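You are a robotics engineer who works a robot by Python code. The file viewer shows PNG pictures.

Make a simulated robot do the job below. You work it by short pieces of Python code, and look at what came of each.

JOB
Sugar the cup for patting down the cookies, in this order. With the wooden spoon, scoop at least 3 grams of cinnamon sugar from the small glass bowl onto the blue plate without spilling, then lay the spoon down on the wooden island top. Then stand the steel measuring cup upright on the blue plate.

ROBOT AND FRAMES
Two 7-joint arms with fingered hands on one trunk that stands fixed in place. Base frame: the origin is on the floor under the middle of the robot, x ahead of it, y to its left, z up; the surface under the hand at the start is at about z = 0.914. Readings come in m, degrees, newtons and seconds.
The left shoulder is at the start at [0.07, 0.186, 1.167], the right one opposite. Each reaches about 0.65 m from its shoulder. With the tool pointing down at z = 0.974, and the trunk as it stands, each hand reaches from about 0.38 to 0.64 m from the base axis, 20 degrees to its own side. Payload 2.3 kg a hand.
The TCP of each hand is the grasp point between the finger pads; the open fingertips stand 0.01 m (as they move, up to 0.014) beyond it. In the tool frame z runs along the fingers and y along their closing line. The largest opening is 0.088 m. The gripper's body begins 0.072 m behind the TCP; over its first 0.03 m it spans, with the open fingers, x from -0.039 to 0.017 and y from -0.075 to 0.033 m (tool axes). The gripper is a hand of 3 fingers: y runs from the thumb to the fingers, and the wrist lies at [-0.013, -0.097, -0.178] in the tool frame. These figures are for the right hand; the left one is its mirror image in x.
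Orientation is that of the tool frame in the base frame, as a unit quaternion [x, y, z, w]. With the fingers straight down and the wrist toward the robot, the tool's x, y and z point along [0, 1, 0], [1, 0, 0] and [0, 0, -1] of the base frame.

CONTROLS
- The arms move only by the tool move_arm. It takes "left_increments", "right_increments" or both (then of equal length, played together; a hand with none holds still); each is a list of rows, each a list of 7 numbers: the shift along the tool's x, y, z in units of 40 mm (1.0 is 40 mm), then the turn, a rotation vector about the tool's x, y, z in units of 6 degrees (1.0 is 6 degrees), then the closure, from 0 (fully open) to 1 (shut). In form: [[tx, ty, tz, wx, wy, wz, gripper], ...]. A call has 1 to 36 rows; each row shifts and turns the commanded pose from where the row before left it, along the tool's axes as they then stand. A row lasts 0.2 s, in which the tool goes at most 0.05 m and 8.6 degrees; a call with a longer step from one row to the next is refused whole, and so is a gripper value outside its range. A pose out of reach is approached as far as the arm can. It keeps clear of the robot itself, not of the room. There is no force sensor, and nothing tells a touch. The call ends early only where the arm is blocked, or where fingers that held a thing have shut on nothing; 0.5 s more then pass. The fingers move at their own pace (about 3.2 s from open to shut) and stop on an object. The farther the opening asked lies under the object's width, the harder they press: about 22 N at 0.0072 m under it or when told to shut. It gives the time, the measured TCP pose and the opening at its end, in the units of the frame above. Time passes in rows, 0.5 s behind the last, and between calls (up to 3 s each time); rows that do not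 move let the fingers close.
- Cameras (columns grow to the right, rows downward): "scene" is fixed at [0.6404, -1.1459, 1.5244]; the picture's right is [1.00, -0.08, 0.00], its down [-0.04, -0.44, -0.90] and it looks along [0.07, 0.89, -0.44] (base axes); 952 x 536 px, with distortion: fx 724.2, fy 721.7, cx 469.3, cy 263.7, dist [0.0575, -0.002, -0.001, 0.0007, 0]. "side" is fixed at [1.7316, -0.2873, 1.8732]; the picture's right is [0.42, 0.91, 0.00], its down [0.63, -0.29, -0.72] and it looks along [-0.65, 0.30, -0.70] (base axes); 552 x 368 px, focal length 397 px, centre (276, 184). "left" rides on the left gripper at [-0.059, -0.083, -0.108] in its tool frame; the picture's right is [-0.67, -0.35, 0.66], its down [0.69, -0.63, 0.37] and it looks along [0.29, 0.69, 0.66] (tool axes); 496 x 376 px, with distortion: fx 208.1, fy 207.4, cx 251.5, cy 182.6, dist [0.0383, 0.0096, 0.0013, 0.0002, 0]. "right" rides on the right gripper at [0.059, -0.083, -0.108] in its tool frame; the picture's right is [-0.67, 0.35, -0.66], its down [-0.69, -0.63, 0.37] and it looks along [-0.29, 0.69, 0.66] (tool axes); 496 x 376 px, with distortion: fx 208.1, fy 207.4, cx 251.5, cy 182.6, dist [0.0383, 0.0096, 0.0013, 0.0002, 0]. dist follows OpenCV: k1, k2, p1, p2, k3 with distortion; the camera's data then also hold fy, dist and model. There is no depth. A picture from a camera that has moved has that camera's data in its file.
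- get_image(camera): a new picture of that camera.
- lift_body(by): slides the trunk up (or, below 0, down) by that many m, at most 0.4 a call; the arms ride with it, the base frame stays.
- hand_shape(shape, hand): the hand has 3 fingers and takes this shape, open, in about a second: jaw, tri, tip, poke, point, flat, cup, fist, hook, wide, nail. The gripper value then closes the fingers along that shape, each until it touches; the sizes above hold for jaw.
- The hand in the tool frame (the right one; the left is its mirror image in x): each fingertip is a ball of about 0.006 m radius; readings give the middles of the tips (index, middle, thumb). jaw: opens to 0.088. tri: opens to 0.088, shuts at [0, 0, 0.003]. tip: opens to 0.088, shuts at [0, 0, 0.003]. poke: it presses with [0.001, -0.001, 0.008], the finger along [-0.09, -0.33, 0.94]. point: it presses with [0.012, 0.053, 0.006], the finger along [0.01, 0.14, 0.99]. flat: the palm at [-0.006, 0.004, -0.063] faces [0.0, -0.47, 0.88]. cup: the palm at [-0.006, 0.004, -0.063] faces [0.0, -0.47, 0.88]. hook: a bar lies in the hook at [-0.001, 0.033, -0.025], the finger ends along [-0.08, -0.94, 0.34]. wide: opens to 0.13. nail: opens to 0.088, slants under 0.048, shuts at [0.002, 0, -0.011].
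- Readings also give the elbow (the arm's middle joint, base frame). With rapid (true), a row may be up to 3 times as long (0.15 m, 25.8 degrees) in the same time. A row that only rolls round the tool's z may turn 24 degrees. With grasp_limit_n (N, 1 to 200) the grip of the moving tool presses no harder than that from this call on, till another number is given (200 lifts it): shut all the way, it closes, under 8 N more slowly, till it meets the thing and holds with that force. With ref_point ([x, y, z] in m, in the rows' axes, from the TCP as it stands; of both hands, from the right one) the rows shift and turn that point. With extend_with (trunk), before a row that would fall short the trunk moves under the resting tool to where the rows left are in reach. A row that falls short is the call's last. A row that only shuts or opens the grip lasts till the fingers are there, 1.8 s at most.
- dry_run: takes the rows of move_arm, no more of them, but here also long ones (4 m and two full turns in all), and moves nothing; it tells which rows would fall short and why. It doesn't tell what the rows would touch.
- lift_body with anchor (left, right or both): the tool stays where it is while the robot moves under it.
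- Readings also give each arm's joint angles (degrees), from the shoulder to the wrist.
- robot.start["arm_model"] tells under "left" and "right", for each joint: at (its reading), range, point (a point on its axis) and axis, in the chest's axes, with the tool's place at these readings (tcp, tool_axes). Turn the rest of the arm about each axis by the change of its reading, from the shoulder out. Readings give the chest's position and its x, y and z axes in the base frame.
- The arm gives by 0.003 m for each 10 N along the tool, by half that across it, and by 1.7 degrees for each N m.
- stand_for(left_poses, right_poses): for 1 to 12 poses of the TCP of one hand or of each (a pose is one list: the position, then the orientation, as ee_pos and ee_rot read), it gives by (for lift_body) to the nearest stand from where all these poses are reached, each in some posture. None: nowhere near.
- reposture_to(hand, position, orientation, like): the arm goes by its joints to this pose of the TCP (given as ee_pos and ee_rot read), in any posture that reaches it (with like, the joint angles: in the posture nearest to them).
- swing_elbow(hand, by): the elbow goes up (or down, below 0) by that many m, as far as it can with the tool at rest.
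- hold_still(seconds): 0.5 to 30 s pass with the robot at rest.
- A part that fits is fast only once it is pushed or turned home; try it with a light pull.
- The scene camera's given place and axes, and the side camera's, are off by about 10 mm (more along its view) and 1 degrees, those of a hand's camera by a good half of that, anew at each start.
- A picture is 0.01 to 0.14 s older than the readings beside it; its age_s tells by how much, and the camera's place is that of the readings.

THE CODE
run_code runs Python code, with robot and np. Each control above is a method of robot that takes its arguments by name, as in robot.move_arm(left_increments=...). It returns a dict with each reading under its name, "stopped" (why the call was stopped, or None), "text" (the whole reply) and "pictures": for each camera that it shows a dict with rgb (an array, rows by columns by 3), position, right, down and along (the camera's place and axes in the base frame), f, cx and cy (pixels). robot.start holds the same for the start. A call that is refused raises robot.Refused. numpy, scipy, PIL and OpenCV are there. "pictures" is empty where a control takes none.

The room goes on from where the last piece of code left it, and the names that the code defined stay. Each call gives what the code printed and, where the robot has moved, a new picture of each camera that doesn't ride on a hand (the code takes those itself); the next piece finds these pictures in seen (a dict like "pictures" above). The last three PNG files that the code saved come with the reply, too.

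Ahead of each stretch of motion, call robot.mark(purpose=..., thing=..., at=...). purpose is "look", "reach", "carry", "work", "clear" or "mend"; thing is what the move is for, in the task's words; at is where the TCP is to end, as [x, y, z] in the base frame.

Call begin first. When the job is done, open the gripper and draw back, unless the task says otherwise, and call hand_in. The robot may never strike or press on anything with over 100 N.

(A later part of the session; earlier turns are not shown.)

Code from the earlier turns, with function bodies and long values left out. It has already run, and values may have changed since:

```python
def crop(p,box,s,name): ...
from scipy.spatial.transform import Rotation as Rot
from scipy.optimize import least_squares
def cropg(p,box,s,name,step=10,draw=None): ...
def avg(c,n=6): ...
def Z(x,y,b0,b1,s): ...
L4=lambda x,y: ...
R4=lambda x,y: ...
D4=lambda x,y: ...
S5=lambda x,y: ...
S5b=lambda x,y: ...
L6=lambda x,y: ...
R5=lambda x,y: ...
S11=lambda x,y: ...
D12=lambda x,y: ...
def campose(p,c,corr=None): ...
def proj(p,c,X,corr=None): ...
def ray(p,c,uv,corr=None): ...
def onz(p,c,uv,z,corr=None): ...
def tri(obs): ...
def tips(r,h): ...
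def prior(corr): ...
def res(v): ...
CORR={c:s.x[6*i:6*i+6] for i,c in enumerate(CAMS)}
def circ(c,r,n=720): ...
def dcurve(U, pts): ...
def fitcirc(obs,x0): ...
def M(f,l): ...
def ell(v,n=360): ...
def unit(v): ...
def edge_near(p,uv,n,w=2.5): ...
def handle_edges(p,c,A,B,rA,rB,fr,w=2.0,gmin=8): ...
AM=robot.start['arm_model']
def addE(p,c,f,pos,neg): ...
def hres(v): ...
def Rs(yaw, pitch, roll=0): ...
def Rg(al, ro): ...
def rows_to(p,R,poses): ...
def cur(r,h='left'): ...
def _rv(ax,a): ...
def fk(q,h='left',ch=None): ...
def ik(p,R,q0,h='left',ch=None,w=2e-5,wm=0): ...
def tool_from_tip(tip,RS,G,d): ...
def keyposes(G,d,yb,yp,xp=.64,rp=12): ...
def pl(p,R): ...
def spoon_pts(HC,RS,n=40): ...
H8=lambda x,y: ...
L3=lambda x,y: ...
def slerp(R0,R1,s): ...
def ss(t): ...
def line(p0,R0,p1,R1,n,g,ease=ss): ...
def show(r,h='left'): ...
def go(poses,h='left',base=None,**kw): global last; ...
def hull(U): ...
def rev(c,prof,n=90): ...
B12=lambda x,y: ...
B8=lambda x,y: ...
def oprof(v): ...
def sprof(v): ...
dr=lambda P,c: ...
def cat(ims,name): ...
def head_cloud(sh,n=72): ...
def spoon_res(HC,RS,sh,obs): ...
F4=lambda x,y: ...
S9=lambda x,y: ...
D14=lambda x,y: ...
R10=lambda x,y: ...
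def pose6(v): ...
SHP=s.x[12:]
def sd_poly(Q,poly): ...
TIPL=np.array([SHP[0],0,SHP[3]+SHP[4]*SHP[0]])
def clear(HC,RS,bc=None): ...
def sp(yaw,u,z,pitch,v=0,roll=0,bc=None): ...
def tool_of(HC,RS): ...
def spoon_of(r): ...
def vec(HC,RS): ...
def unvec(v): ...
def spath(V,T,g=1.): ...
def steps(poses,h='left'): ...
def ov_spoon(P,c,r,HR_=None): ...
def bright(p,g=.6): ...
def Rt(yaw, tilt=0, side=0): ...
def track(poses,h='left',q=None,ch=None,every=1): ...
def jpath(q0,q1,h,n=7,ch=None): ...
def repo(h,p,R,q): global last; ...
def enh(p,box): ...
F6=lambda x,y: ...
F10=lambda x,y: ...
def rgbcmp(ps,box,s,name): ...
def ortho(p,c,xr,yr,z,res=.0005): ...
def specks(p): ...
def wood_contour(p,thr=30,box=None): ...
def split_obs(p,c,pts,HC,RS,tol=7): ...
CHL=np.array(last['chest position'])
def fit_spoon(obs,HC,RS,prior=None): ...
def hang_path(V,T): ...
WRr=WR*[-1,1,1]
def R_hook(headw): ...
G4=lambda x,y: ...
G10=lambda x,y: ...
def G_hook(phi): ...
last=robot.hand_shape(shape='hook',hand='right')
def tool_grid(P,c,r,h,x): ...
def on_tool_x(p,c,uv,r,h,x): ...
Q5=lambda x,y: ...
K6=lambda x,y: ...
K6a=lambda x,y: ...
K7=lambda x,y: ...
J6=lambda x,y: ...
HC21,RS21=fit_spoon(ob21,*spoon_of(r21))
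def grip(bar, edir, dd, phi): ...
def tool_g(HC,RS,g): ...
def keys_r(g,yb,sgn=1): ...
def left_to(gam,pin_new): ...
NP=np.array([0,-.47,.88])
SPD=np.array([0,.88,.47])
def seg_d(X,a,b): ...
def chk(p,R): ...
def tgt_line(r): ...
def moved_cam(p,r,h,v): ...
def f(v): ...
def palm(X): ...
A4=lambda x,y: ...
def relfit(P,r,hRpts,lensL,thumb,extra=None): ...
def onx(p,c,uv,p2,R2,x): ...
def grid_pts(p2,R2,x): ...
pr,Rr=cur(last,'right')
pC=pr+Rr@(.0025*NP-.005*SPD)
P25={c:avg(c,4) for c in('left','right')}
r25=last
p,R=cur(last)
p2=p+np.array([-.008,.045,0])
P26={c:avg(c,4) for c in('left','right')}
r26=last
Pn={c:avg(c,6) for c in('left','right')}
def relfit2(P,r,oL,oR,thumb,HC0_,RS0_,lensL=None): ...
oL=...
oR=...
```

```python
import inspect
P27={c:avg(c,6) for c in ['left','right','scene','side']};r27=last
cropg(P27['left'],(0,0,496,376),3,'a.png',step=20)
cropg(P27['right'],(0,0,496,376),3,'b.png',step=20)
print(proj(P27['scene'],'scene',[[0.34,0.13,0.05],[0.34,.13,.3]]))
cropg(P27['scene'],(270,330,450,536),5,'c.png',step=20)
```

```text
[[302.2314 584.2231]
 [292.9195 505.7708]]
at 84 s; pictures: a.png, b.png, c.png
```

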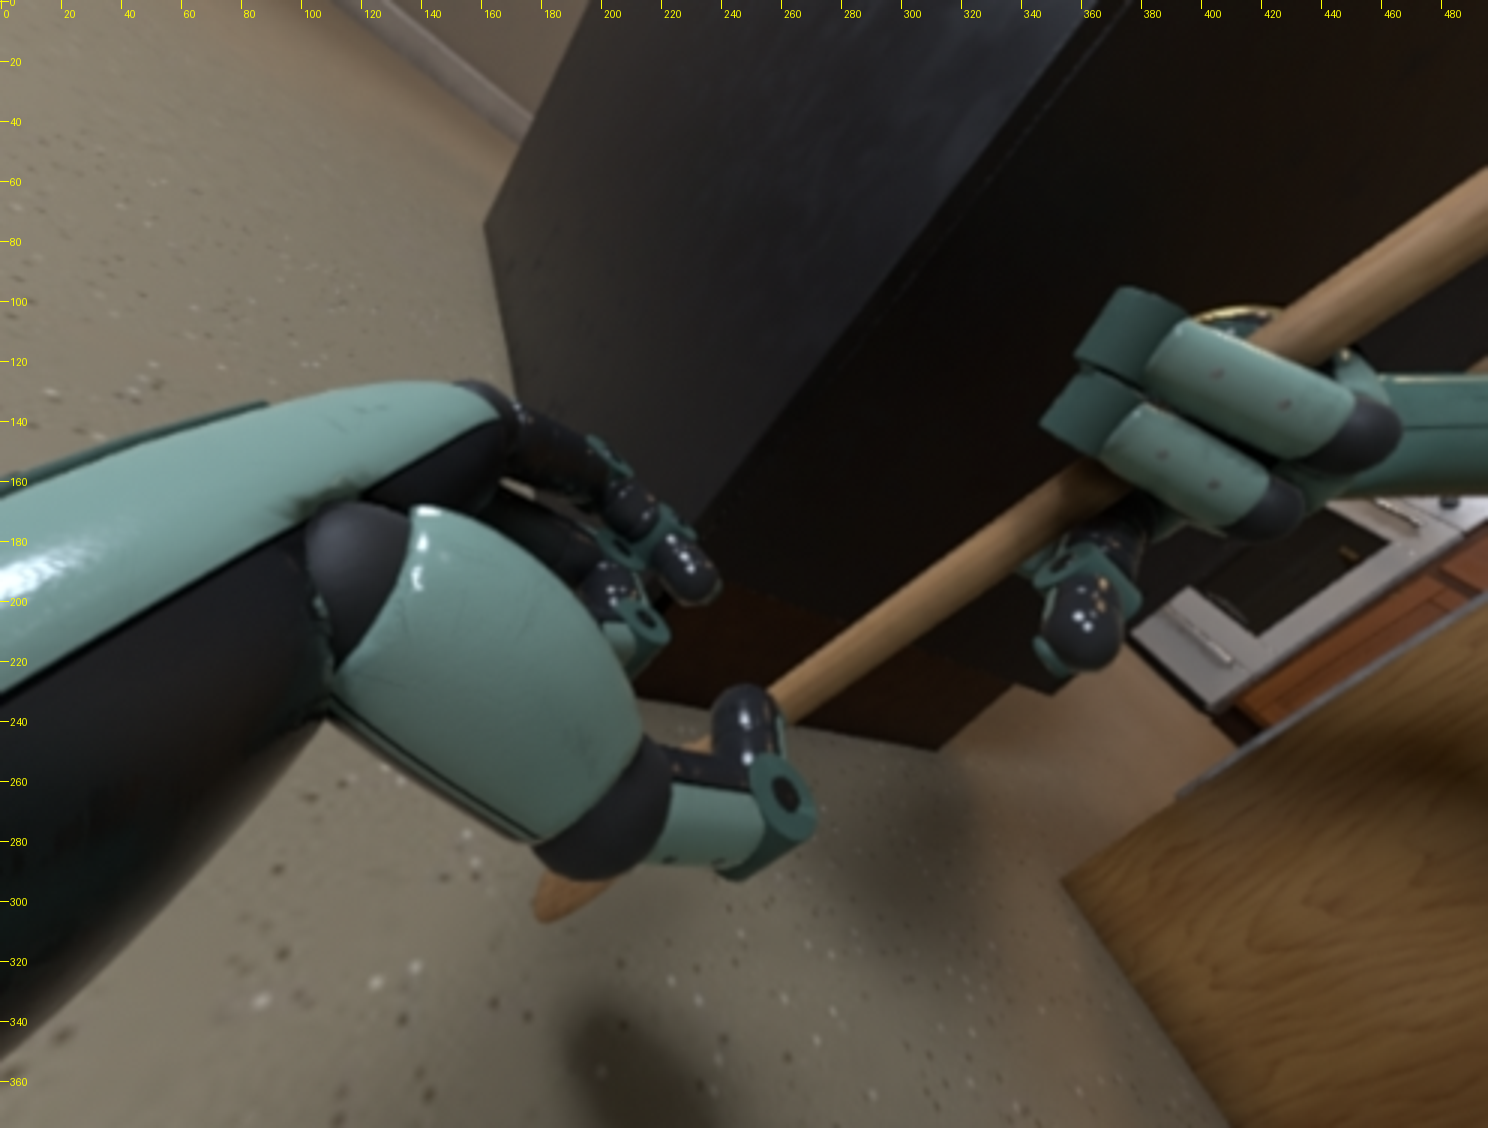

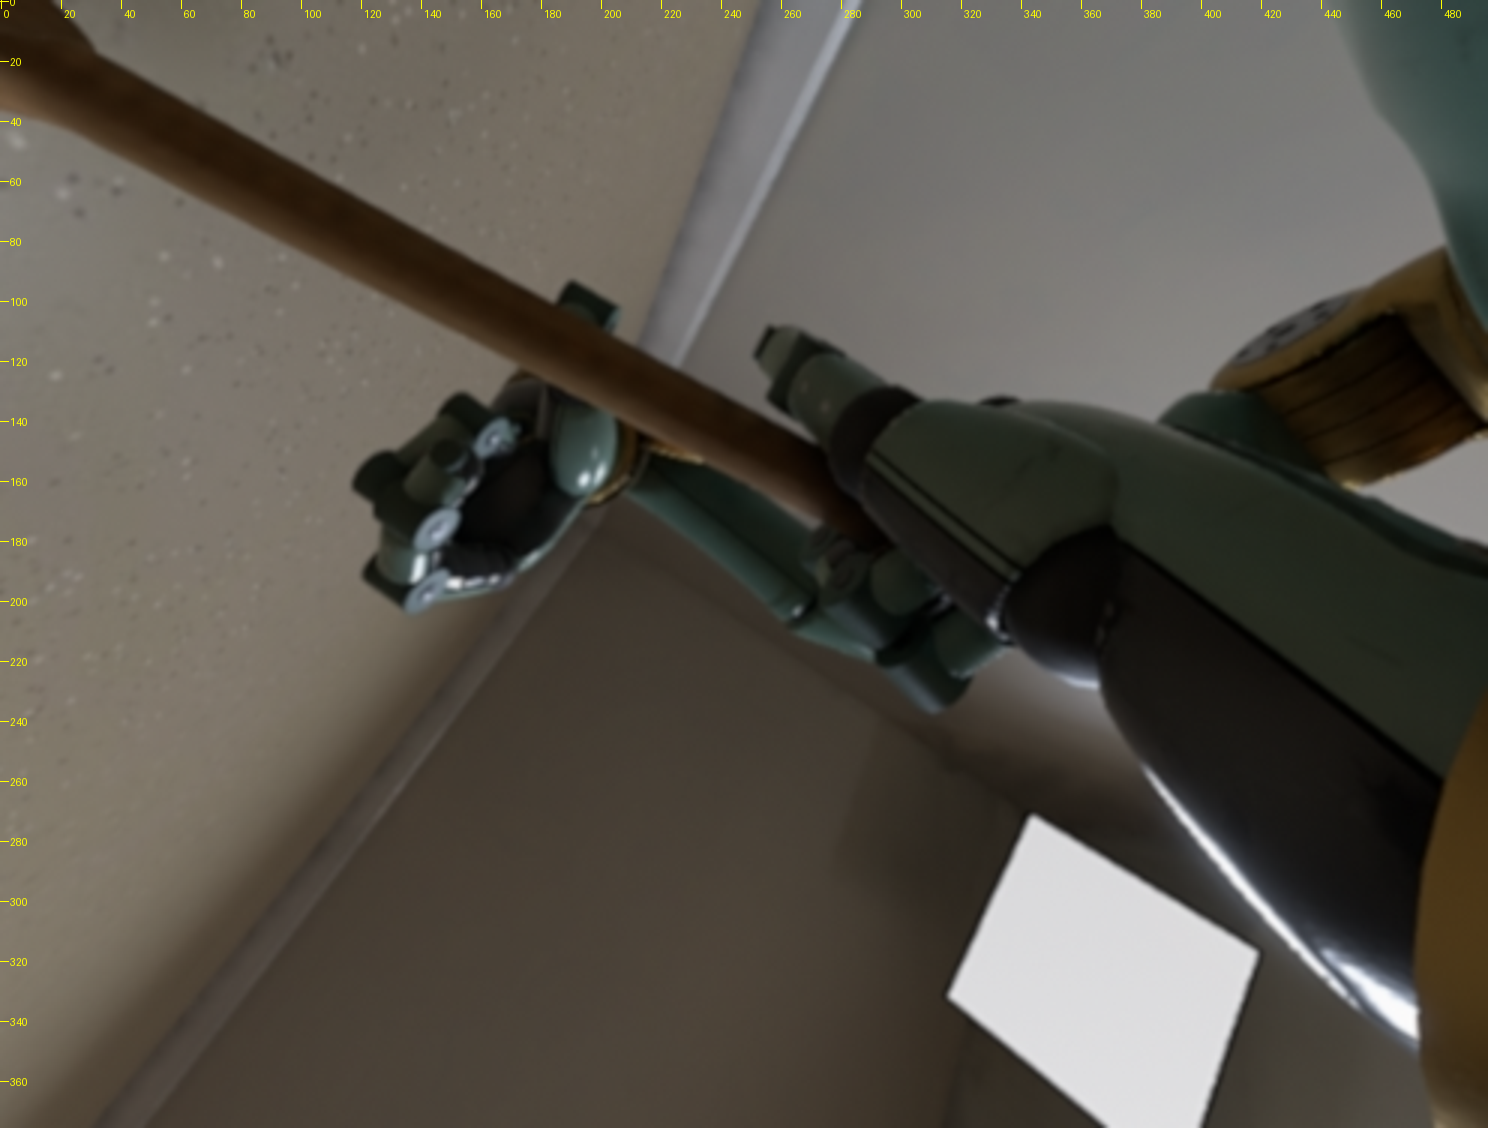

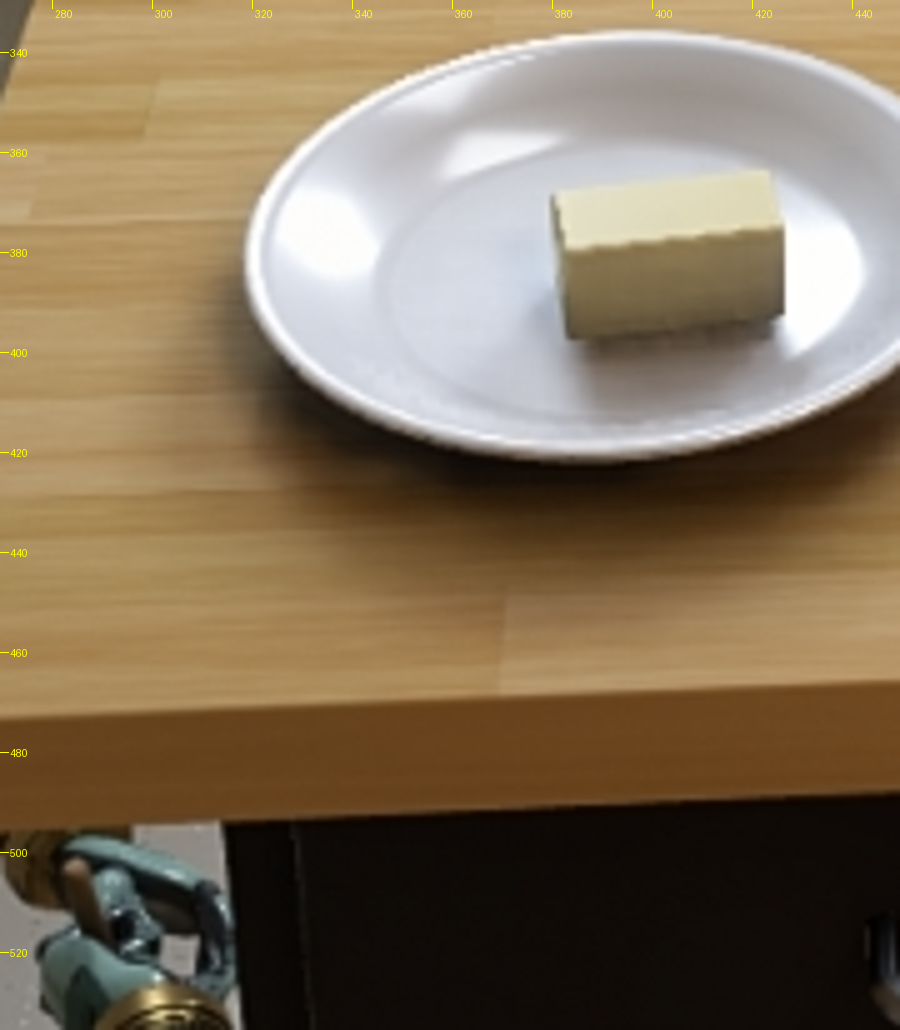

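```python
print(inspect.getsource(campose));print(CORR);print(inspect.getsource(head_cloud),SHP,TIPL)
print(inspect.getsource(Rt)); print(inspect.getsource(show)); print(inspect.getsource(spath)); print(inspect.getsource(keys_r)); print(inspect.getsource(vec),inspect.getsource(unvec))
print(AM['right']['range'],AM['left']['range'])
print(robot.start['text'][:1500])
def fakecam(h,p,R):
    P=dict(P27[h]);p0,R0=cur(r27,h)
    P['position']=p+R@R0.T@(np.array(P27[h]['position'])-p0)
    for k in ['right','down','along']:P[k]=R@R0.T@np.array(P27[h][k])
    return P
pL,RL=cur(last,'left')
X=np.array([[.34,.13,.04],[.34,.13,.08],[.34,.13,.125],[.335,.135,.26],[.33,.14,.33]])
for d in [(0,0,0),(0,.12,0),(0.03,.12,0),(0.03,.14,0.04),(0.05,.16,0.03),(0,.2,0.05)]:
    print(d,np.round(proj(fakecam('left',pL+d,RL),'left',X)).tolist())
```

```text
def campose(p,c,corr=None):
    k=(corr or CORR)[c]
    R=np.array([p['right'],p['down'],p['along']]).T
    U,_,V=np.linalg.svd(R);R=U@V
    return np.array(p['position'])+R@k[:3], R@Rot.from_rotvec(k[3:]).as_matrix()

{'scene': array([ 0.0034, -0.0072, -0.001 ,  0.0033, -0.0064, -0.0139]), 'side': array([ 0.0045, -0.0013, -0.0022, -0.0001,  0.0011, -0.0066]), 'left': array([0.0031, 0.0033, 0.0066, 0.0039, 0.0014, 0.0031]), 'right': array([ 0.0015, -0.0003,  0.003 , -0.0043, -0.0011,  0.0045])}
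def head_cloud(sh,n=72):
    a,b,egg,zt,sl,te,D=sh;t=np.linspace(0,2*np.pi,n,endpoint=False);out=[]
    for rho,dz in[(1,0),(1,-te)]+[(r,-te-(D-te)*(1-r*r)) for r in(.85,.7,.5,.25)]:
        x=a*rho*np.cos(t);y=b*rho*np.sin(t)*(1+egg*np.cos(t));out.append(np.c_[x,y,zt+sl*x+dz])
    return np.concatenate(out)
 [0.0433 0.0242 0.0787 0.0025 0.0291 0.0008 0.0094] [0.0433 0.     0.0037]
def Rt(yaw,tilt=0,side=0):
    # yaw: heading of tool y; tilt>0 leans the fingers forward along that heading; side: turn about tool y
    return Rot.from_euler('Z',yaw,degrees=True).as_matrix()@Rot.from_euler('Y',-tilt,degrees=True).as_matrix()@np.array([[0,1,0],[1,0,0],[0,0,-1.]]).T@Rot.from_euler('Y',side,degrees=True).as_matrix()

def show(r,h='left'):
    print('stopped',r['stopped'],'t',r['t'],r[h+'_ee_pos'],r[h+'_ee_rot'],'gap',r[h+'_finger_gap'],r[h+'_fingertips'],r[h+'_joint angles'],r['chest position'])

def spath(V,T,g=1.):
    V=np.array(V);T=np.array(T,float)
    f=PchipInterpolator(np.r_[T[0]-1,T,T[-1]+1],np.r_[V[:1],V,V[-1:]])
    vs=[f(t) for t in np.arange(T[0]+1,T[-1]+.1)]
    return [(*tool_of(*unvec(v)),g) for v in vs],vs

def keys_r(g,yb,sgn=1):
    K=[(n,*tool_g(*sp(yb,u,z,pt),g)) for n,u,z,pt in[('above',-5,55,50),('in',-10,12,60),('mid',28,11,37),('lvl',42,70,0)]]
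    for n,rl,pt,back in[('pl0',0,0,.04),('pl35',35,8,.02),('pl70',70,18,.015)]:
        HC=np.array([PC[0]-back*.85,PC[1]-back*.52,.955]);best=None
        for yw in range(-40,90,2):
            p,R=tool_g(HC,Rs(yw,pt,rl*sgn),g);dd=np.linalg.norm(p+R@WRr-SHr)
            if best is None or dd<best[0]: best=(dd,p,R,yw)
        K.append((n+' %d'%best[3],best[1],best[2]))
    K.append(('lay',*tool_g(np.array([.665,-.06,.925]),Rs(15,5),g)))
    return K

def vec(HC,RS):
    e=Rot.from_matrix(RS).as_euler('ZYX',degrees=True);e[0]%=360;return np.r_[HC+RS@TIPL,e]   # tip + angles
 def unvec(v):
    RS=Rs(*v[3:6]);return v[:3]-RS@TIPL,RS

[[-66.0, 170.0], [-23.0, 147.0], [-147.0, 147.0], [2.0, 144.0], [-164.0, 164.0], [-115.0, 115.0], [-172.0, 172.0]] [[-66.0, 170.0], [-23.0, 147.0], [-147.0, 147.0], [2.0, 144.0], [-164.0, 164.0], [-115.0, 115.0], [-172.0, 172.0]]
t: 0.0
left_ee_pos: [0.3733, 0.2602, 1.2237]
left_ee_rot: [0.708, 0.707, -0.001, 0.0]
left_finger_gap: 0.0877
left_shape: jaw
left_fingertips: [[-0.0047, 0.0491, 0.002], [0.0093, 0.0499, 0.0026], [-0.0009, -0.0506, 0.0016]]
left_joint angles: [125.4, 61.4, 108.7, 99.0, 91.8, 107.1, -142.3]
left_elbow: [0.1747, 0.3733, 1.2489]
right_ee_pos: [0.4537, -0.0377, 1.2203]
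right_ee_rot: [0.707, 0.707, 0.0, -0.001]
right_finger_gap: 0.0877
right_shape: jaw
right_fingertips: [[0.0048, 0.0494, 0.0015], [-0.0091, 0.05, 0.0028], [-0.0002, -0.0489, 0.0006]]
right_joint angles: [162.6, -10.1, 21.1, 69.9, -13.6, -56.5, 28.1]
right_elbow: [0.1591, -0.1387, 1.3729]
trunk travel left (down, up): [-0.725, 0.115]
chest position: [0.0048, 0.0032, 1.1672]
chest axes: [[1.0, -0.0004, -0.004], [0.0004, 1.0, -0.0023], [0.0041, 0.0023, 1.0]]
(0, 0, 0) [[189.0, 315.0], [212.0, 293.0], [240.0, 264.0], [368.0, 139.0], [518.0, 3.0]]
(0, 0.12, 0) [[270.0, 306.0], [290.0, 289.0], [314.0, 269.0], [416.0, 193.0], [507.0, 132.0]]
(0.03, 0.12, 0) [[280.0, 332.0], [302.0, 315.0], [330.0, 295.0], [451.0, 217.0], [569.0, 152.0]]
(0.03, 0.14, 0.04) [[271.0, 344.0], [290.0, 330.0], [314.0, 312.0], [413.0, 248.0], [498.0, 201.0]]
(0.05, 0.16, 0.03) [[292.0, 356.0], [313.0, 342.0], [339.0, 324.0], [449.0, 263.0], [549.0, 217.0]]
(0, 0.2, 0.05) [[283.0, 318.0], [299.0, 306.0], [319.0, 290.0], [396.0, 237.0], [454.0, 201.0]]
at 84 s; pictures: none, as the robot has not moved
```

```python
tg=pL+np.array([-.04,.13,.015])
print(np.round(proj(fakecam('left',tg,RL),'left',X)).tolist())
poses=line(pL,RL,tg,RL,6,0.7)
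track(poses,'left',ch=CHL,every=2)
robot.mark(purpose='clear',thing='wooden spoon',at=[float(x) for x in tg])
go(poses,'left')
P28={c:avg(c,8) for c in ['left','right','scene']};r28=last
cropg(P28['left'],(0,0,496,376),3,'a.png',step=20)
print(last['right_fingertips'])
```

```text
[[258.0, 283.0], [274.0, 268.0], [294.0, 249.0], [374.0, 181.0], [436.0, 131.0]]
0 [ 72.  41.   9.  77. -95.  88.  86.] 0.0 [0.3335 0.1745 0.1768] elbow [0.2272 0.3318 0.393 ] wrist [0.237  0.3529 0.1818]
2 [ 70.  47.   6.  69. -99.  95.  93.] 0.0001 [0.3165 0.2299 0.1832] elbow [0.2078 0.3499 0.3921] wrist [0.22   0.4083 0.1882]
4 [  62.   52.    7.   54. -100.  104.  102.] 0.0001 [0.2995 0.2853 0.1896] elbow [0.1841 0.362  0.3803] wrist [0.2029 0.4636 0.1947]
5 [ 60.  52.   8.  50. -99. 106. 104.] 0.0001 [0.2965 0.2949 0.1907] elbow [0.179  0.3633 0.3763] wrist [0.2    0.4733 0.1957]
stopped None t 85.7 [0.2949, 0.2964, 0.1905] [0.524, 0.524, -0.476, 0.474] gap 0.0269 [[-0.0027, 0.0191, -0.0096], [0.0074, -0.0033, -0.0406], [-0.0004, -0.0199, -0.0104]] [62.1, 52.7, 4.8, 53.2, -99.1, 106.2, 102.0] [0.0017, 0.0022, 0.4665]
err mm [-1.6  1.5 -0.2] deg [0. 0. 0.]
[[0.0073, -0.0011, -0.0549], [-0.0083, -0.0026, -0.0565], [0.042, 0.0407, -0.0349]]
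at 86 s; pictures: scene, side, a.png
```

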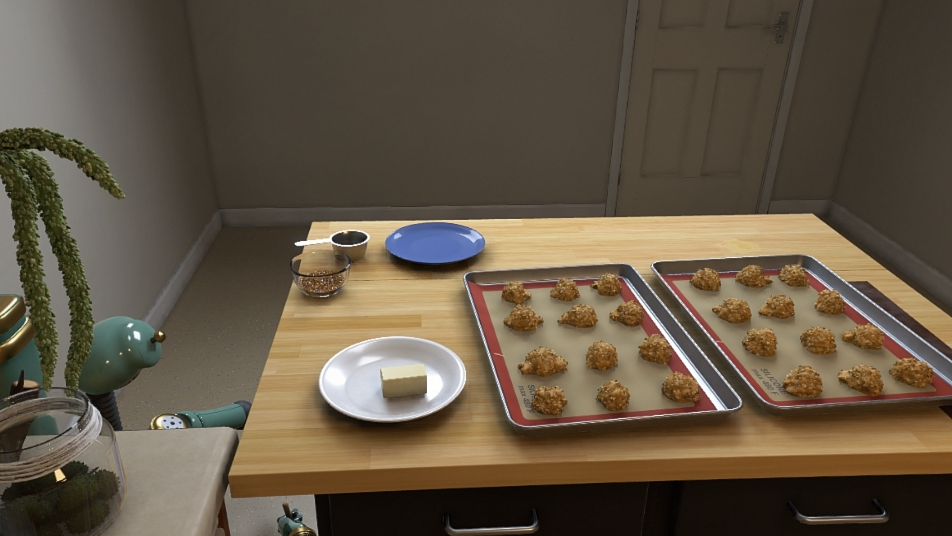

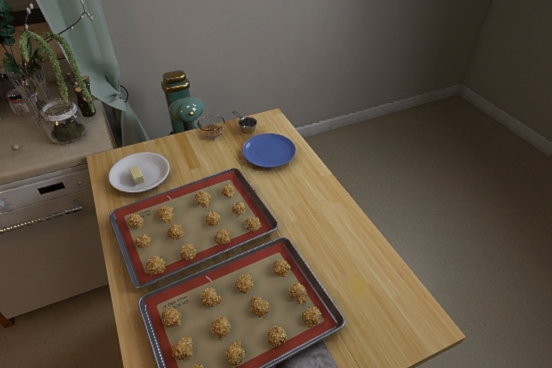

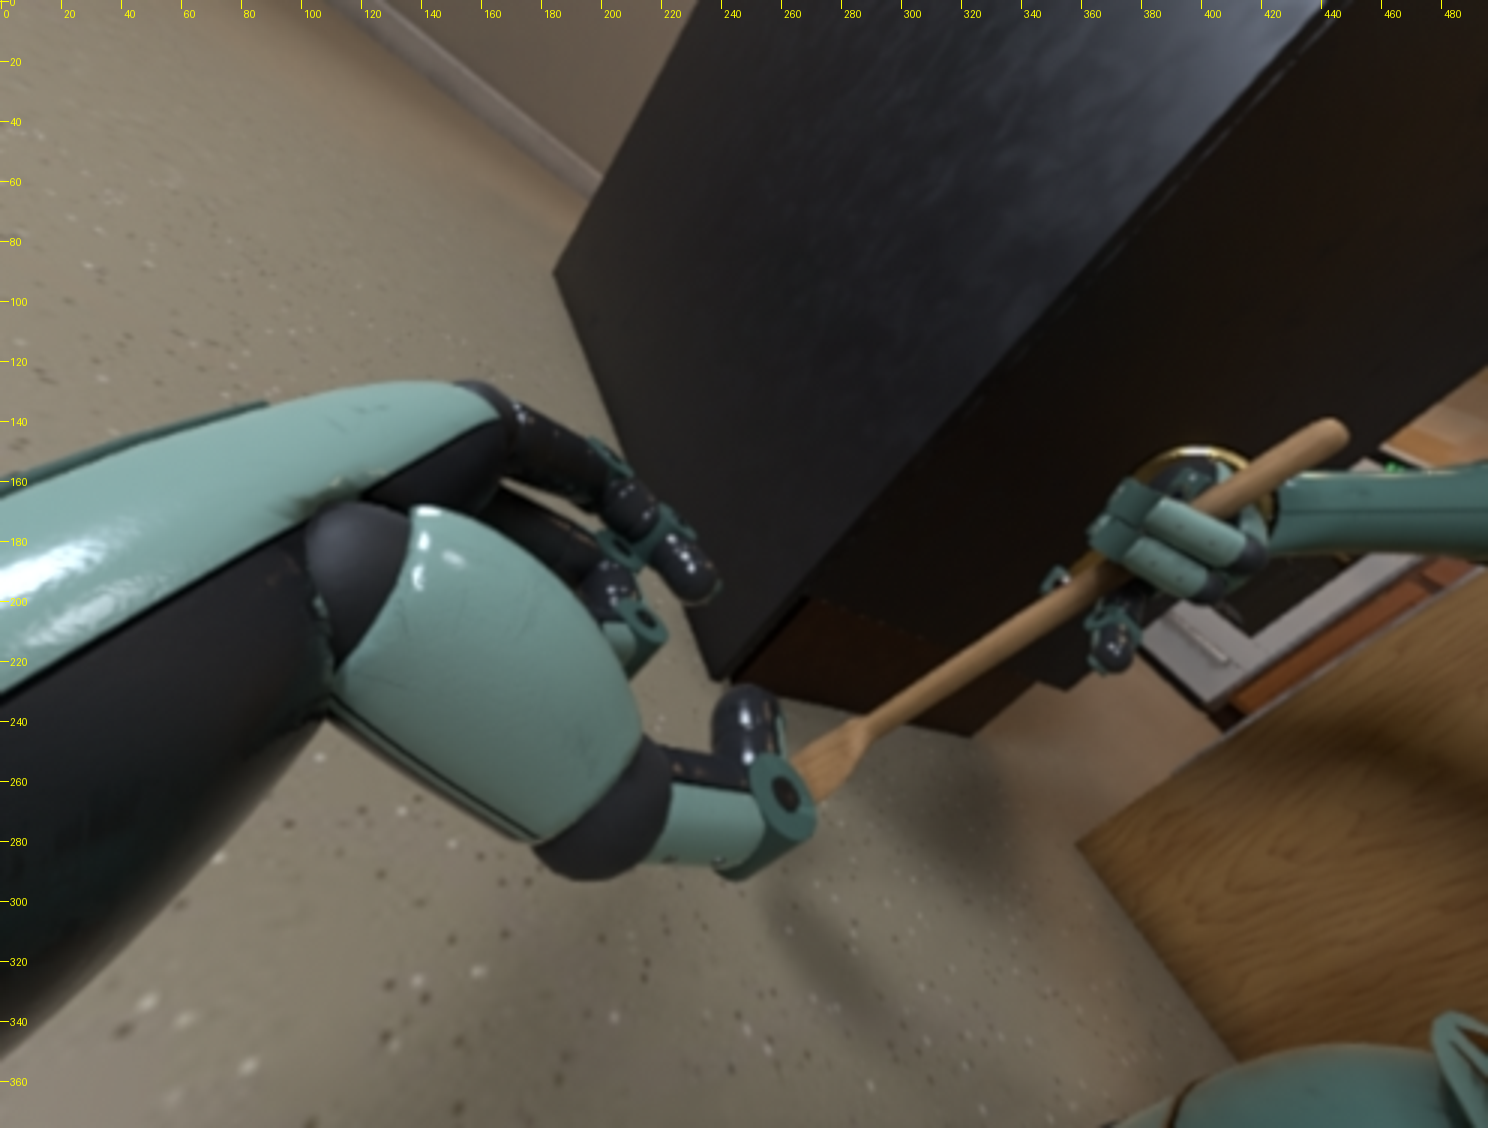

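```python
a=cropg(P28['left'],(245,215,325,285),10,None,step=5)
b=cropg(P27['left'],(165,250,245,320),10,None,step=5)
cat([a,b],'a.png')
cropg(P28['left'],(320,120,470,240),9,'b.png',step=10)
cat([cropg(bright(P28['right']),(0,0,80,70),10,None,step=5),cropg(P28['scene'],(265,490,325,536),14,None,step=5)],'c.png')
```

```text
at 86 s; pictures: a.png, b.png, c.png
```

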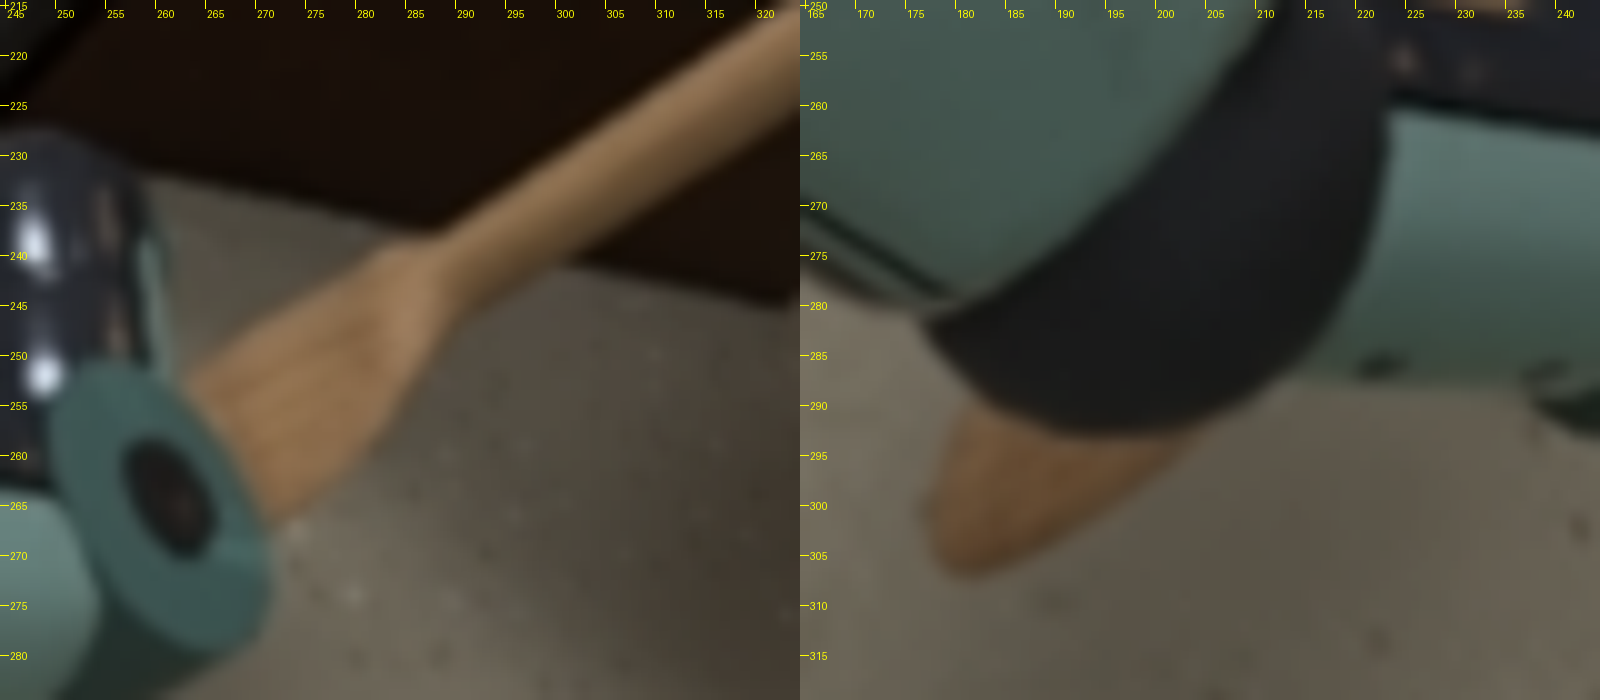

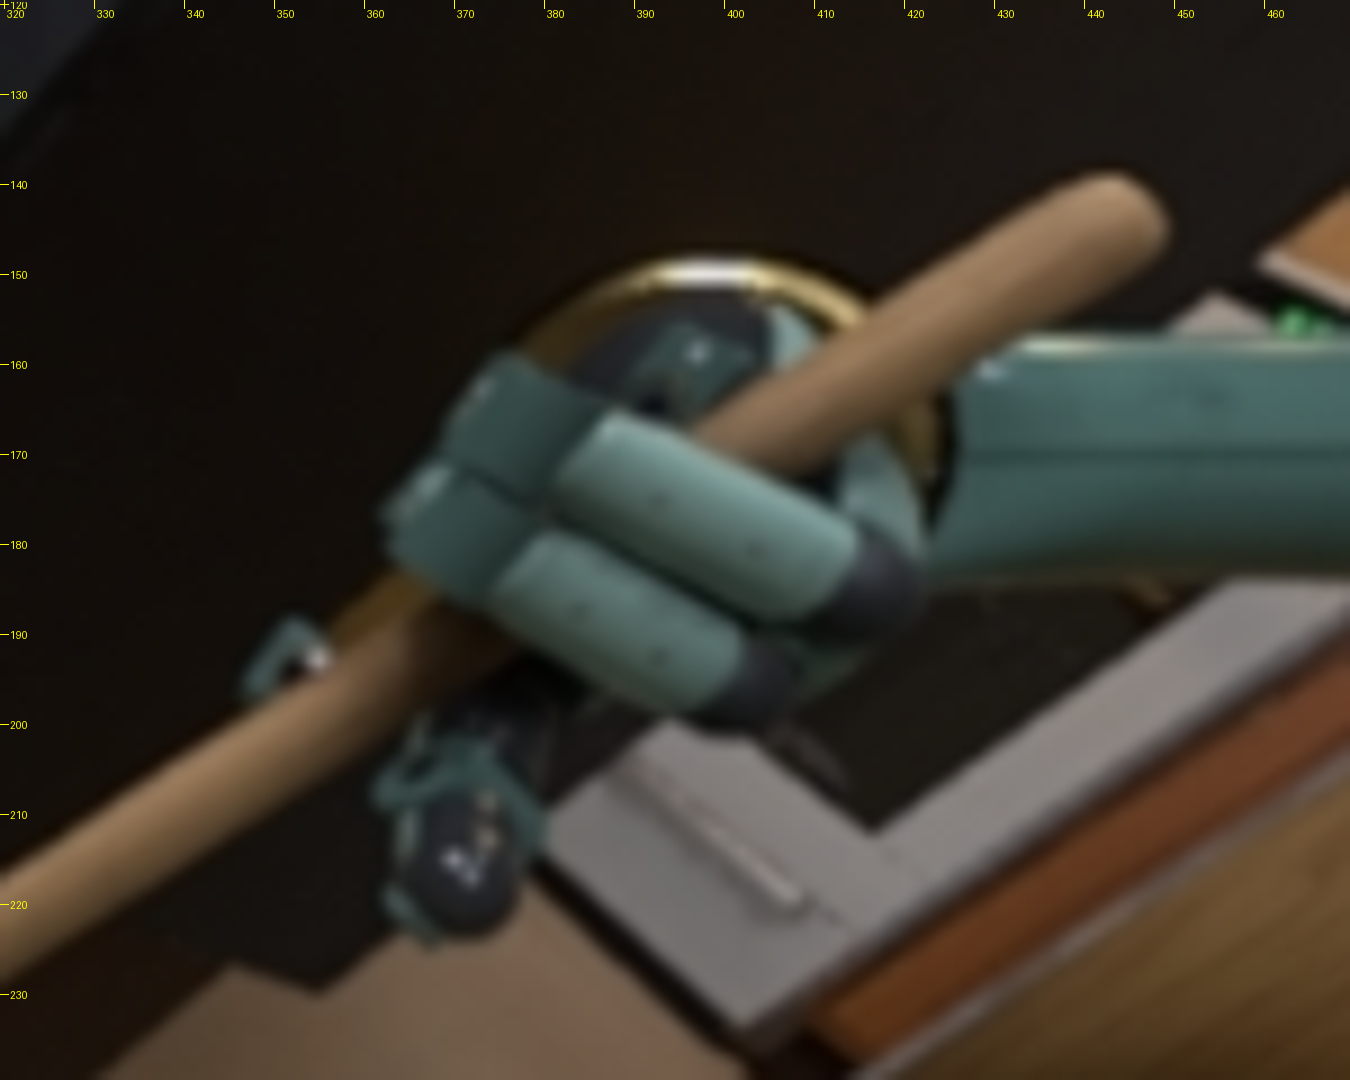

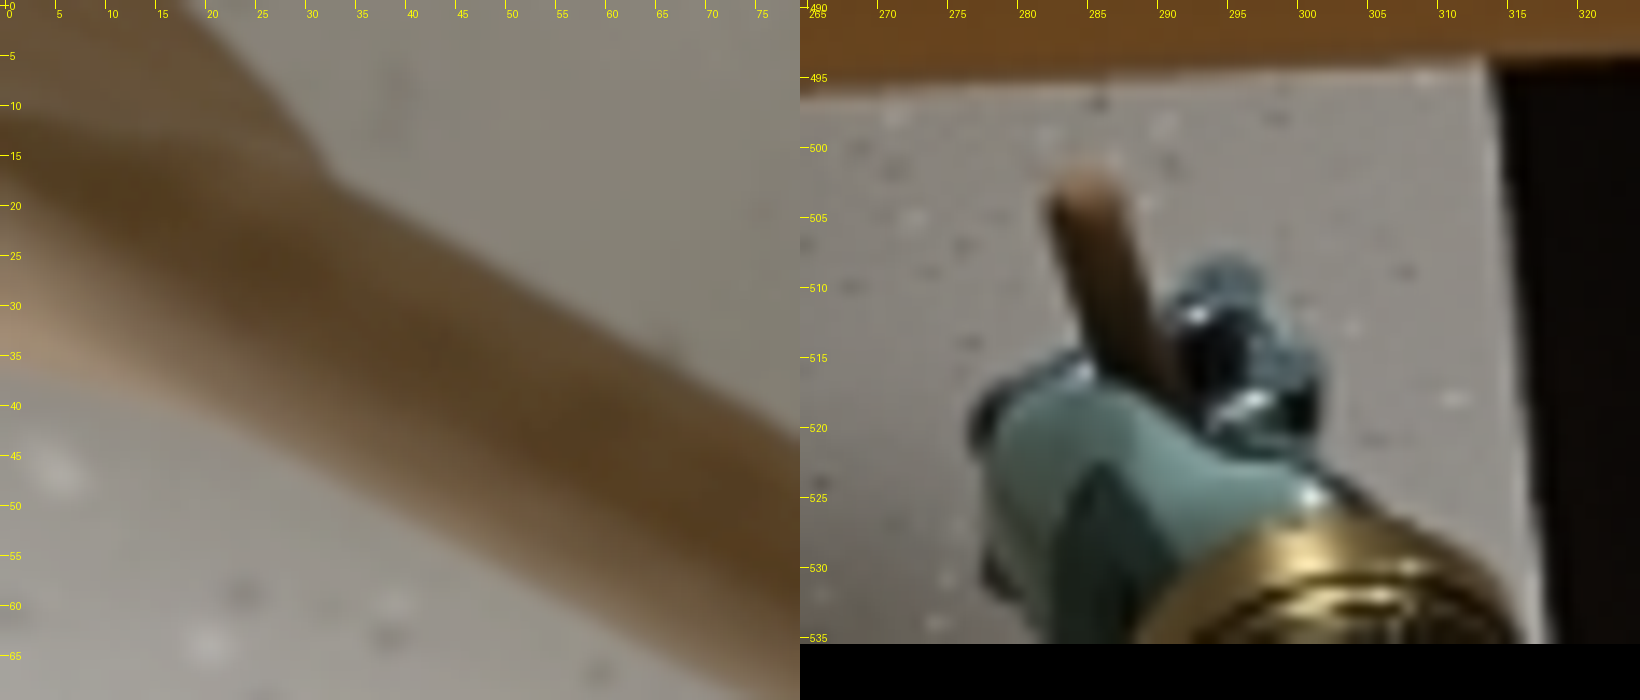

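```python
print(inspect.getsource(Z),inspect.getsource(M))
def px(pts,b0,b1,s,ox=0): return np.array([[(x-ox)/s+b0-.5,y/s+b1-.5] for x,y in pts])
h28=px([(190,378),(230,347),(290,307),(340,276),(385,247),(420,238),(275,523),(320,495),(360,462),(400,405),(435,350)],245,215,10)
h27=px([(968,400),(945,450),(925,510),(935,555),(975,578),(1030,560),(1100,520),(1160,475),(1205,432)],165,250,10,800)
e28=np.r_[px([(500,197),(600,130),(700,66),(780,14),(500,298),(560,266)],245,215,10),px([(20,868),(150,778),(250,714),(30,965),(200,855),(350,755),(750,385),(950,255),(1050,193),(1000,335),(1100,282)],320,120,9)]
e27=px([(800,672),(900,595),(1000,520),(830,700),(950,618),(1320,283),(1450,194),(1360,330),(1470,258)],0,0,3)
obs=[('head',P28['left'],'left',h28),('head',P27['left'],'left',h27),('handle',P28['left'],'left',e28),('handle',P27['left'],'left',e27),('end',P28['left'],'left',px([(1152,195)],320,120,9))]
pR,RR=cur(last,'right')
res=[]
for yw in range(0,360,45):
    HC,RS=fit_spoon(obs,np.array([.34,.13,.08]),Rs(yw,88))
    w=RS.T@(pR+RR@WRr-HC)
    print(yw,HC,RS[:,0],RS[:,2],'wrist',w,np.degrees(np.arctan2(-w[1],w[2])),'dir tool',RR.T@RS[:,0]);res.append((HC,RS))
```

```text
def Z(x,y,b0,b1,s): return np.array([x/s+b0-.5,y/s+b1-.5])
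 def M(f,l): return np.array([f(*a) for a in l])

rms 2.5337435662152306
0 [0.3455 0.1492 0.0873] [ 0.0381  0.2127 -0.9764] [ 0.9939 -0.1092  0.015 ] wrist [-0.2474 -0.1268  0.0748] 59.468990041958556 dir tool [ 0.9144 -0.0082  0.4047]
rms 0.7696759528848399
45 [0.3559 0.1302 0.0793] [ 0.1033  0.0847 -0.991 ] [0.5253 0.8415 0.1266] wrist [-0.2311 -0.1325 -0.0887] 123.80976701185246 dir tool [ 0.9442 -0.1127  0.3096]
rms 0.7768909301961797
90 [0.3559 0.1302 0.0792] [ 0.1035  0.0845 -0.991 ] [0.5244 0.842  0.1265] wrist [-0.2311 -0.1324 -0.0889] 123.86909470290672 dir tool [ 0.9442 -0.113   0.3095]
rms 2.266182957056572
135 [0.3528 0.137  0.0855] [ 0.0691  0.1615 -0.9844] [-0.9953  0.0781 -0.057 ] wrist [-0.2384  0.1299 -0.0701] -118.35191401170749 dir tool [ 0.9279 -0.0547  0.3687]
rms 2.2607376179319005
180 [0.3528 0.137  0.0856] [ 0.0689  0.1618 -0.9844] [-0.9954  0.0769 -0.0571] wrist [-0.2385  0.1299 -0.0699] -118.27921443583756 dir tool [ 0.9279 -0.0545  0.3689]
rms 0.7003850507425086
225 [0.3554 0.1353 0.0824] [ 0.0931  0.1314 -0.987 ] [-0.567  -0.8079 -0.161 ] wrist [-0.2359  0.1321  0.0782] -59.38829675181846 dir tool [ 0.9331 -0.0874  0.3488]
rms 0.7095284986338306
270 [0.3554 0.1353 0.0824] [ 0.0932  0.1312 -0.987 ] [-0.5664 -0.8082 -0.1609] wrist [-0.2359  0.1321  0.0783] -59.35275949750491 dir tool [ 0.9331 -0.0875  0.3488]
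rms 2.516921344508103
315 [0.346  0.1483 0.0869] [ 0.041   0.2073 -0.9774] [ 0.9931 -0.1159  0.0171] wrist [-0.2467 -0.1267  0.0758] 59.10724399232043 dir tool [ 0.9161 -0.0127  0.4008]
at 86 s; pictures: none, as the robot has not moved
```

```python
HC,RS=res[5]
g1=(RR.T@(HC-pR),RR.T@RS);print(g1)
CAMr=np.array([.059,-.083,-.108]);THr=np.array([.042,.0407,-.0349])
for n,v in[('cam',CAMr),('thumb',THr),('tcp',np.zeros(3)),('wrist',WRr),('palm',np.array([-.006,.004,-.063]))]: print(n,g1[1].T@(v-g1[0]))
def by_wrist(w,RS,g): R=RS@g[1].T;return np.array(w)-R@WRr,R
def sp_of(p,R,g): return p+R@g[0],R@g[1]
for w,e in[((.29,-.08,.38),(95,20,35)),((.29,-.05,.40),(95,25,35)),((.29,-.12,.36),(95,15,30))]:
    p1,R1=by_wrist(w,Rs(*e),g1);print(w,e,p1,np.degrees(np.linalg.norm(Rot.from_matrix(RR.T@R1).as_rotvec())))
    H,S=sp_of(p1,R1,g1);print('head',H,'end',H-.2575*S[:,0],'cam',p1+R1@CAMr,'thumb',p1+R1@THr)
    w0=pR+RR@WRr
    poses=[]
    for i in range(12):
        s=ss((i+1)/12);R=slerp(RR,R1,s);poses.append((w0+(np.array(w)-w0)*s-R@WRr,R,1.))
    track(poses,'right',ch=CHL,every=3)
    print(robot.dry_run(right_increments=rows_to(pR,RR,poses))['text'])
```

```text
(array([ 0.1777, -0.0105,  0.0105]), array([[ 0.9331,  0.0119,  0.3594],
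       [-0.0874, -0.962 ,  0.2588],
       [ 0.3488, -0.2729, -0.8966]]))
cam [-0.1458  0.1006  0.0449]
thumb [-0.147  -0.0385  0.0052]
tcp [-0.1704 -0.0094 -0.0517]
wrist [-0.2359  0.1321  0.0782]
palm [-0.1984  0.0039  0.0037]
(0.29, -0.08, 0.38) (95, 20, 35) [ 0.3315 -0.079   0.1814] 179.1181231017303
head [0.338  0.0987 0.1679] end [ 0.3591 -0.1424  0.256 ] cam [ 0.2906 -0.0105  0.3066] thumb [ 0.385  -0.0419  0.2015]
0 [ 83.   2.  52.  65.  36. -50. 148.] 0.0 [0.3668 0.1608 0.2618] elbow [ 0.2935 -0.176   0.427 ] wrist [ 0.3952 -0.0357  0.3042]
3 [ 75.  15.  75.  81.  61. -15. 143.] 0.0004 [0.4353 0.1389 0.2728] elbow [ 0.285  -0.2243  0.4023] wrist [ 0.3701 -0.0467  0.3226]
6 [ 25.   3. 144. 102.  10.  59. 171.] 0.0002 [0.4616 0.0253 0.2238] elbow [ 0.1805 -0.1884  0.2673] wrist [ 0.3304 -0.0632  0.3508]
9 [ -5. -22. 146. 129. -42.  98. 171.] 0.0782 [ 0.3668 -0.0662  0.1837] elbow [ 0.0671 -0.0903  0.2594] wrist [ 0.2279 -0.0411  0.3892]
11 [ -7. -22. 146. 136. -47. 109. 171.] 0.0865 [ 0.3315 -0.079   0.1814] elbow [ 0.0626 -0.0903  0.2595] wrist [ 0.2164 -0.0556  0.4019]
right hand would fall short: row 8, 9, 10, 11, 12 (row 8: joint 3, 7 at its end (1 is at the shoulder); short by 0.038 m and 16.0 degrees; another posture of the arm reaches the last pose; with extend_with the robot looks for a place from which the rows are in reach)
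right fingertips at the last pose, as now bent (base frame): [[0.345, -0.072, 0.234], [0.343, -0.087, 0.236], [0.383, -0.042, 0.201]]
(0.29, -0.05, 0.4) (95, 25, 35) [ 0.333  -0.0663  0.2024] 178.7901126271574
head [0.3397 0.1096 0.1736] end [ 0.36   -0.1229  0.2824] cam [0.2912 0.0128 0.3208] thumb [ 0.3863 -0.0276  0.2196]
0 [ 83.   1.  53.  65.  36. -50. 148.] 0.0 [0.3672 0.1614 0.2621] elbow [ 0.2935 -0.1757  0.4271] wrist [ 0.3952 -0.0351  0.3046]
3 [ 73.  14.  79.  81.  60. -11. 141.] 0.0005 [0.44   0.1448 0.2776] elbow [ 0.2837 -0.2205  0.3962] wrist [ 0.3702 -0.039   0.3277]
6 [ 27.  -1. 143. 100.   4.  62. 171.] 0.0002 [0.4683 0.0335 0.2365] elbow [ 0.187  -0.1717  0.2718] wrist [ 0.3304 -0.0445  0.3633]
9 [  1. -22. 146. 126. -43. 102. 171.] 0.0642 [ 0.3697 -0.055   0.2031] elbow [ 0.0897 -0.0903  0.2606] wrist [ 0.2401 -0.035   0.4001]
11 [  0. -22. 146. 133. -48. 114. 171.] 0.0736 [ 0.333  -0.0663  0.2024] elbow [ 0.0867 -0.0903  0.2603] wrist [ 0.2287 -0.0487  0.4128]
right hand would fall short: row 8, 9, 10, 11, 12 (row 8: joint 3, 7 at its end (1 is at the shoulder); short by 0.031 m and 13.0 degrees; another posture of the arm reaches the last pose; with extend_with the robot looks for a place from which the rows are in reach)
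right fingertips at the last pose, as now bent (base frame): [[0.347, -0.055, 0.254], [0.345, -0.069, 0.258], [0.385, -0.028, 0.219]]
(0.29, -0.12, 0.36) (95, 15, 30) [ 0.346  -0.0992  0.1661] 175.30410532340102
head [0.3482 0.0791 0.1697] end [ 0.3699 -0.1687  0.2364] cam [ 0.294  -0.0439  0.2936] thumb [ 0.3967 -0.063   0.1935]
0 [ 83.   2.  52.  65.  36. -50. 148.] 0.0 [0.3662 0.16   0.2617] elbow [ 0.2935 -0.1766  0.4268] wrist [ 0.3952 -0.0365  0.3038]
3 [ 77.  16.  70.  82.  62. -21. 145.] 0.0003 [0.4289 0.1319 0.2725] elbow [ 0.2858 -0.2295  0.4085] wrist [ 0.3699 -0.057   0.3174]
6 [107.   5.  30. 103. 163. -45. 136.] 0.0021 [0.4595 0.0161 0.2214] elbow [ 0.2919 -0.1967  0.5169] wrist [ 0.3313 -0.0903  0.3373]
9 [114.  16.  13. 118. 163. -32. 171.] 0.0562 [ 0.3781 -0.0827  0.1719] elbow [ 0.2785 -0.246   0.5382] wrist [ 0.3003 -0.1825  0.3367]
11 [114.  25.  11. 124. 163. -31. 171.] 0.0731 [ 0.346  -0.0992  0.1661] elbow [ 0.268  -0.2804  0.5318] wrist [ 0.2758 -0.2074  0.3325]
right hand would fall short: row 8, 9, 10, 11, 12 (row 8: joint 3, 7 at its end (1 is at the shoulder); short by 0.041 m and 17.0 degrees; another posture of the arm reaches the last pose; with extend_with the robot looks for a place from which the rows are in reach)
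right fingertips at the last pose, as now bent (base frame): [[0.356, -0.097, 0.22], [0.354, -0.112, 0.221], [0.395, -0.063, 0.193]]
at 86 s; pictures: scene, side
```

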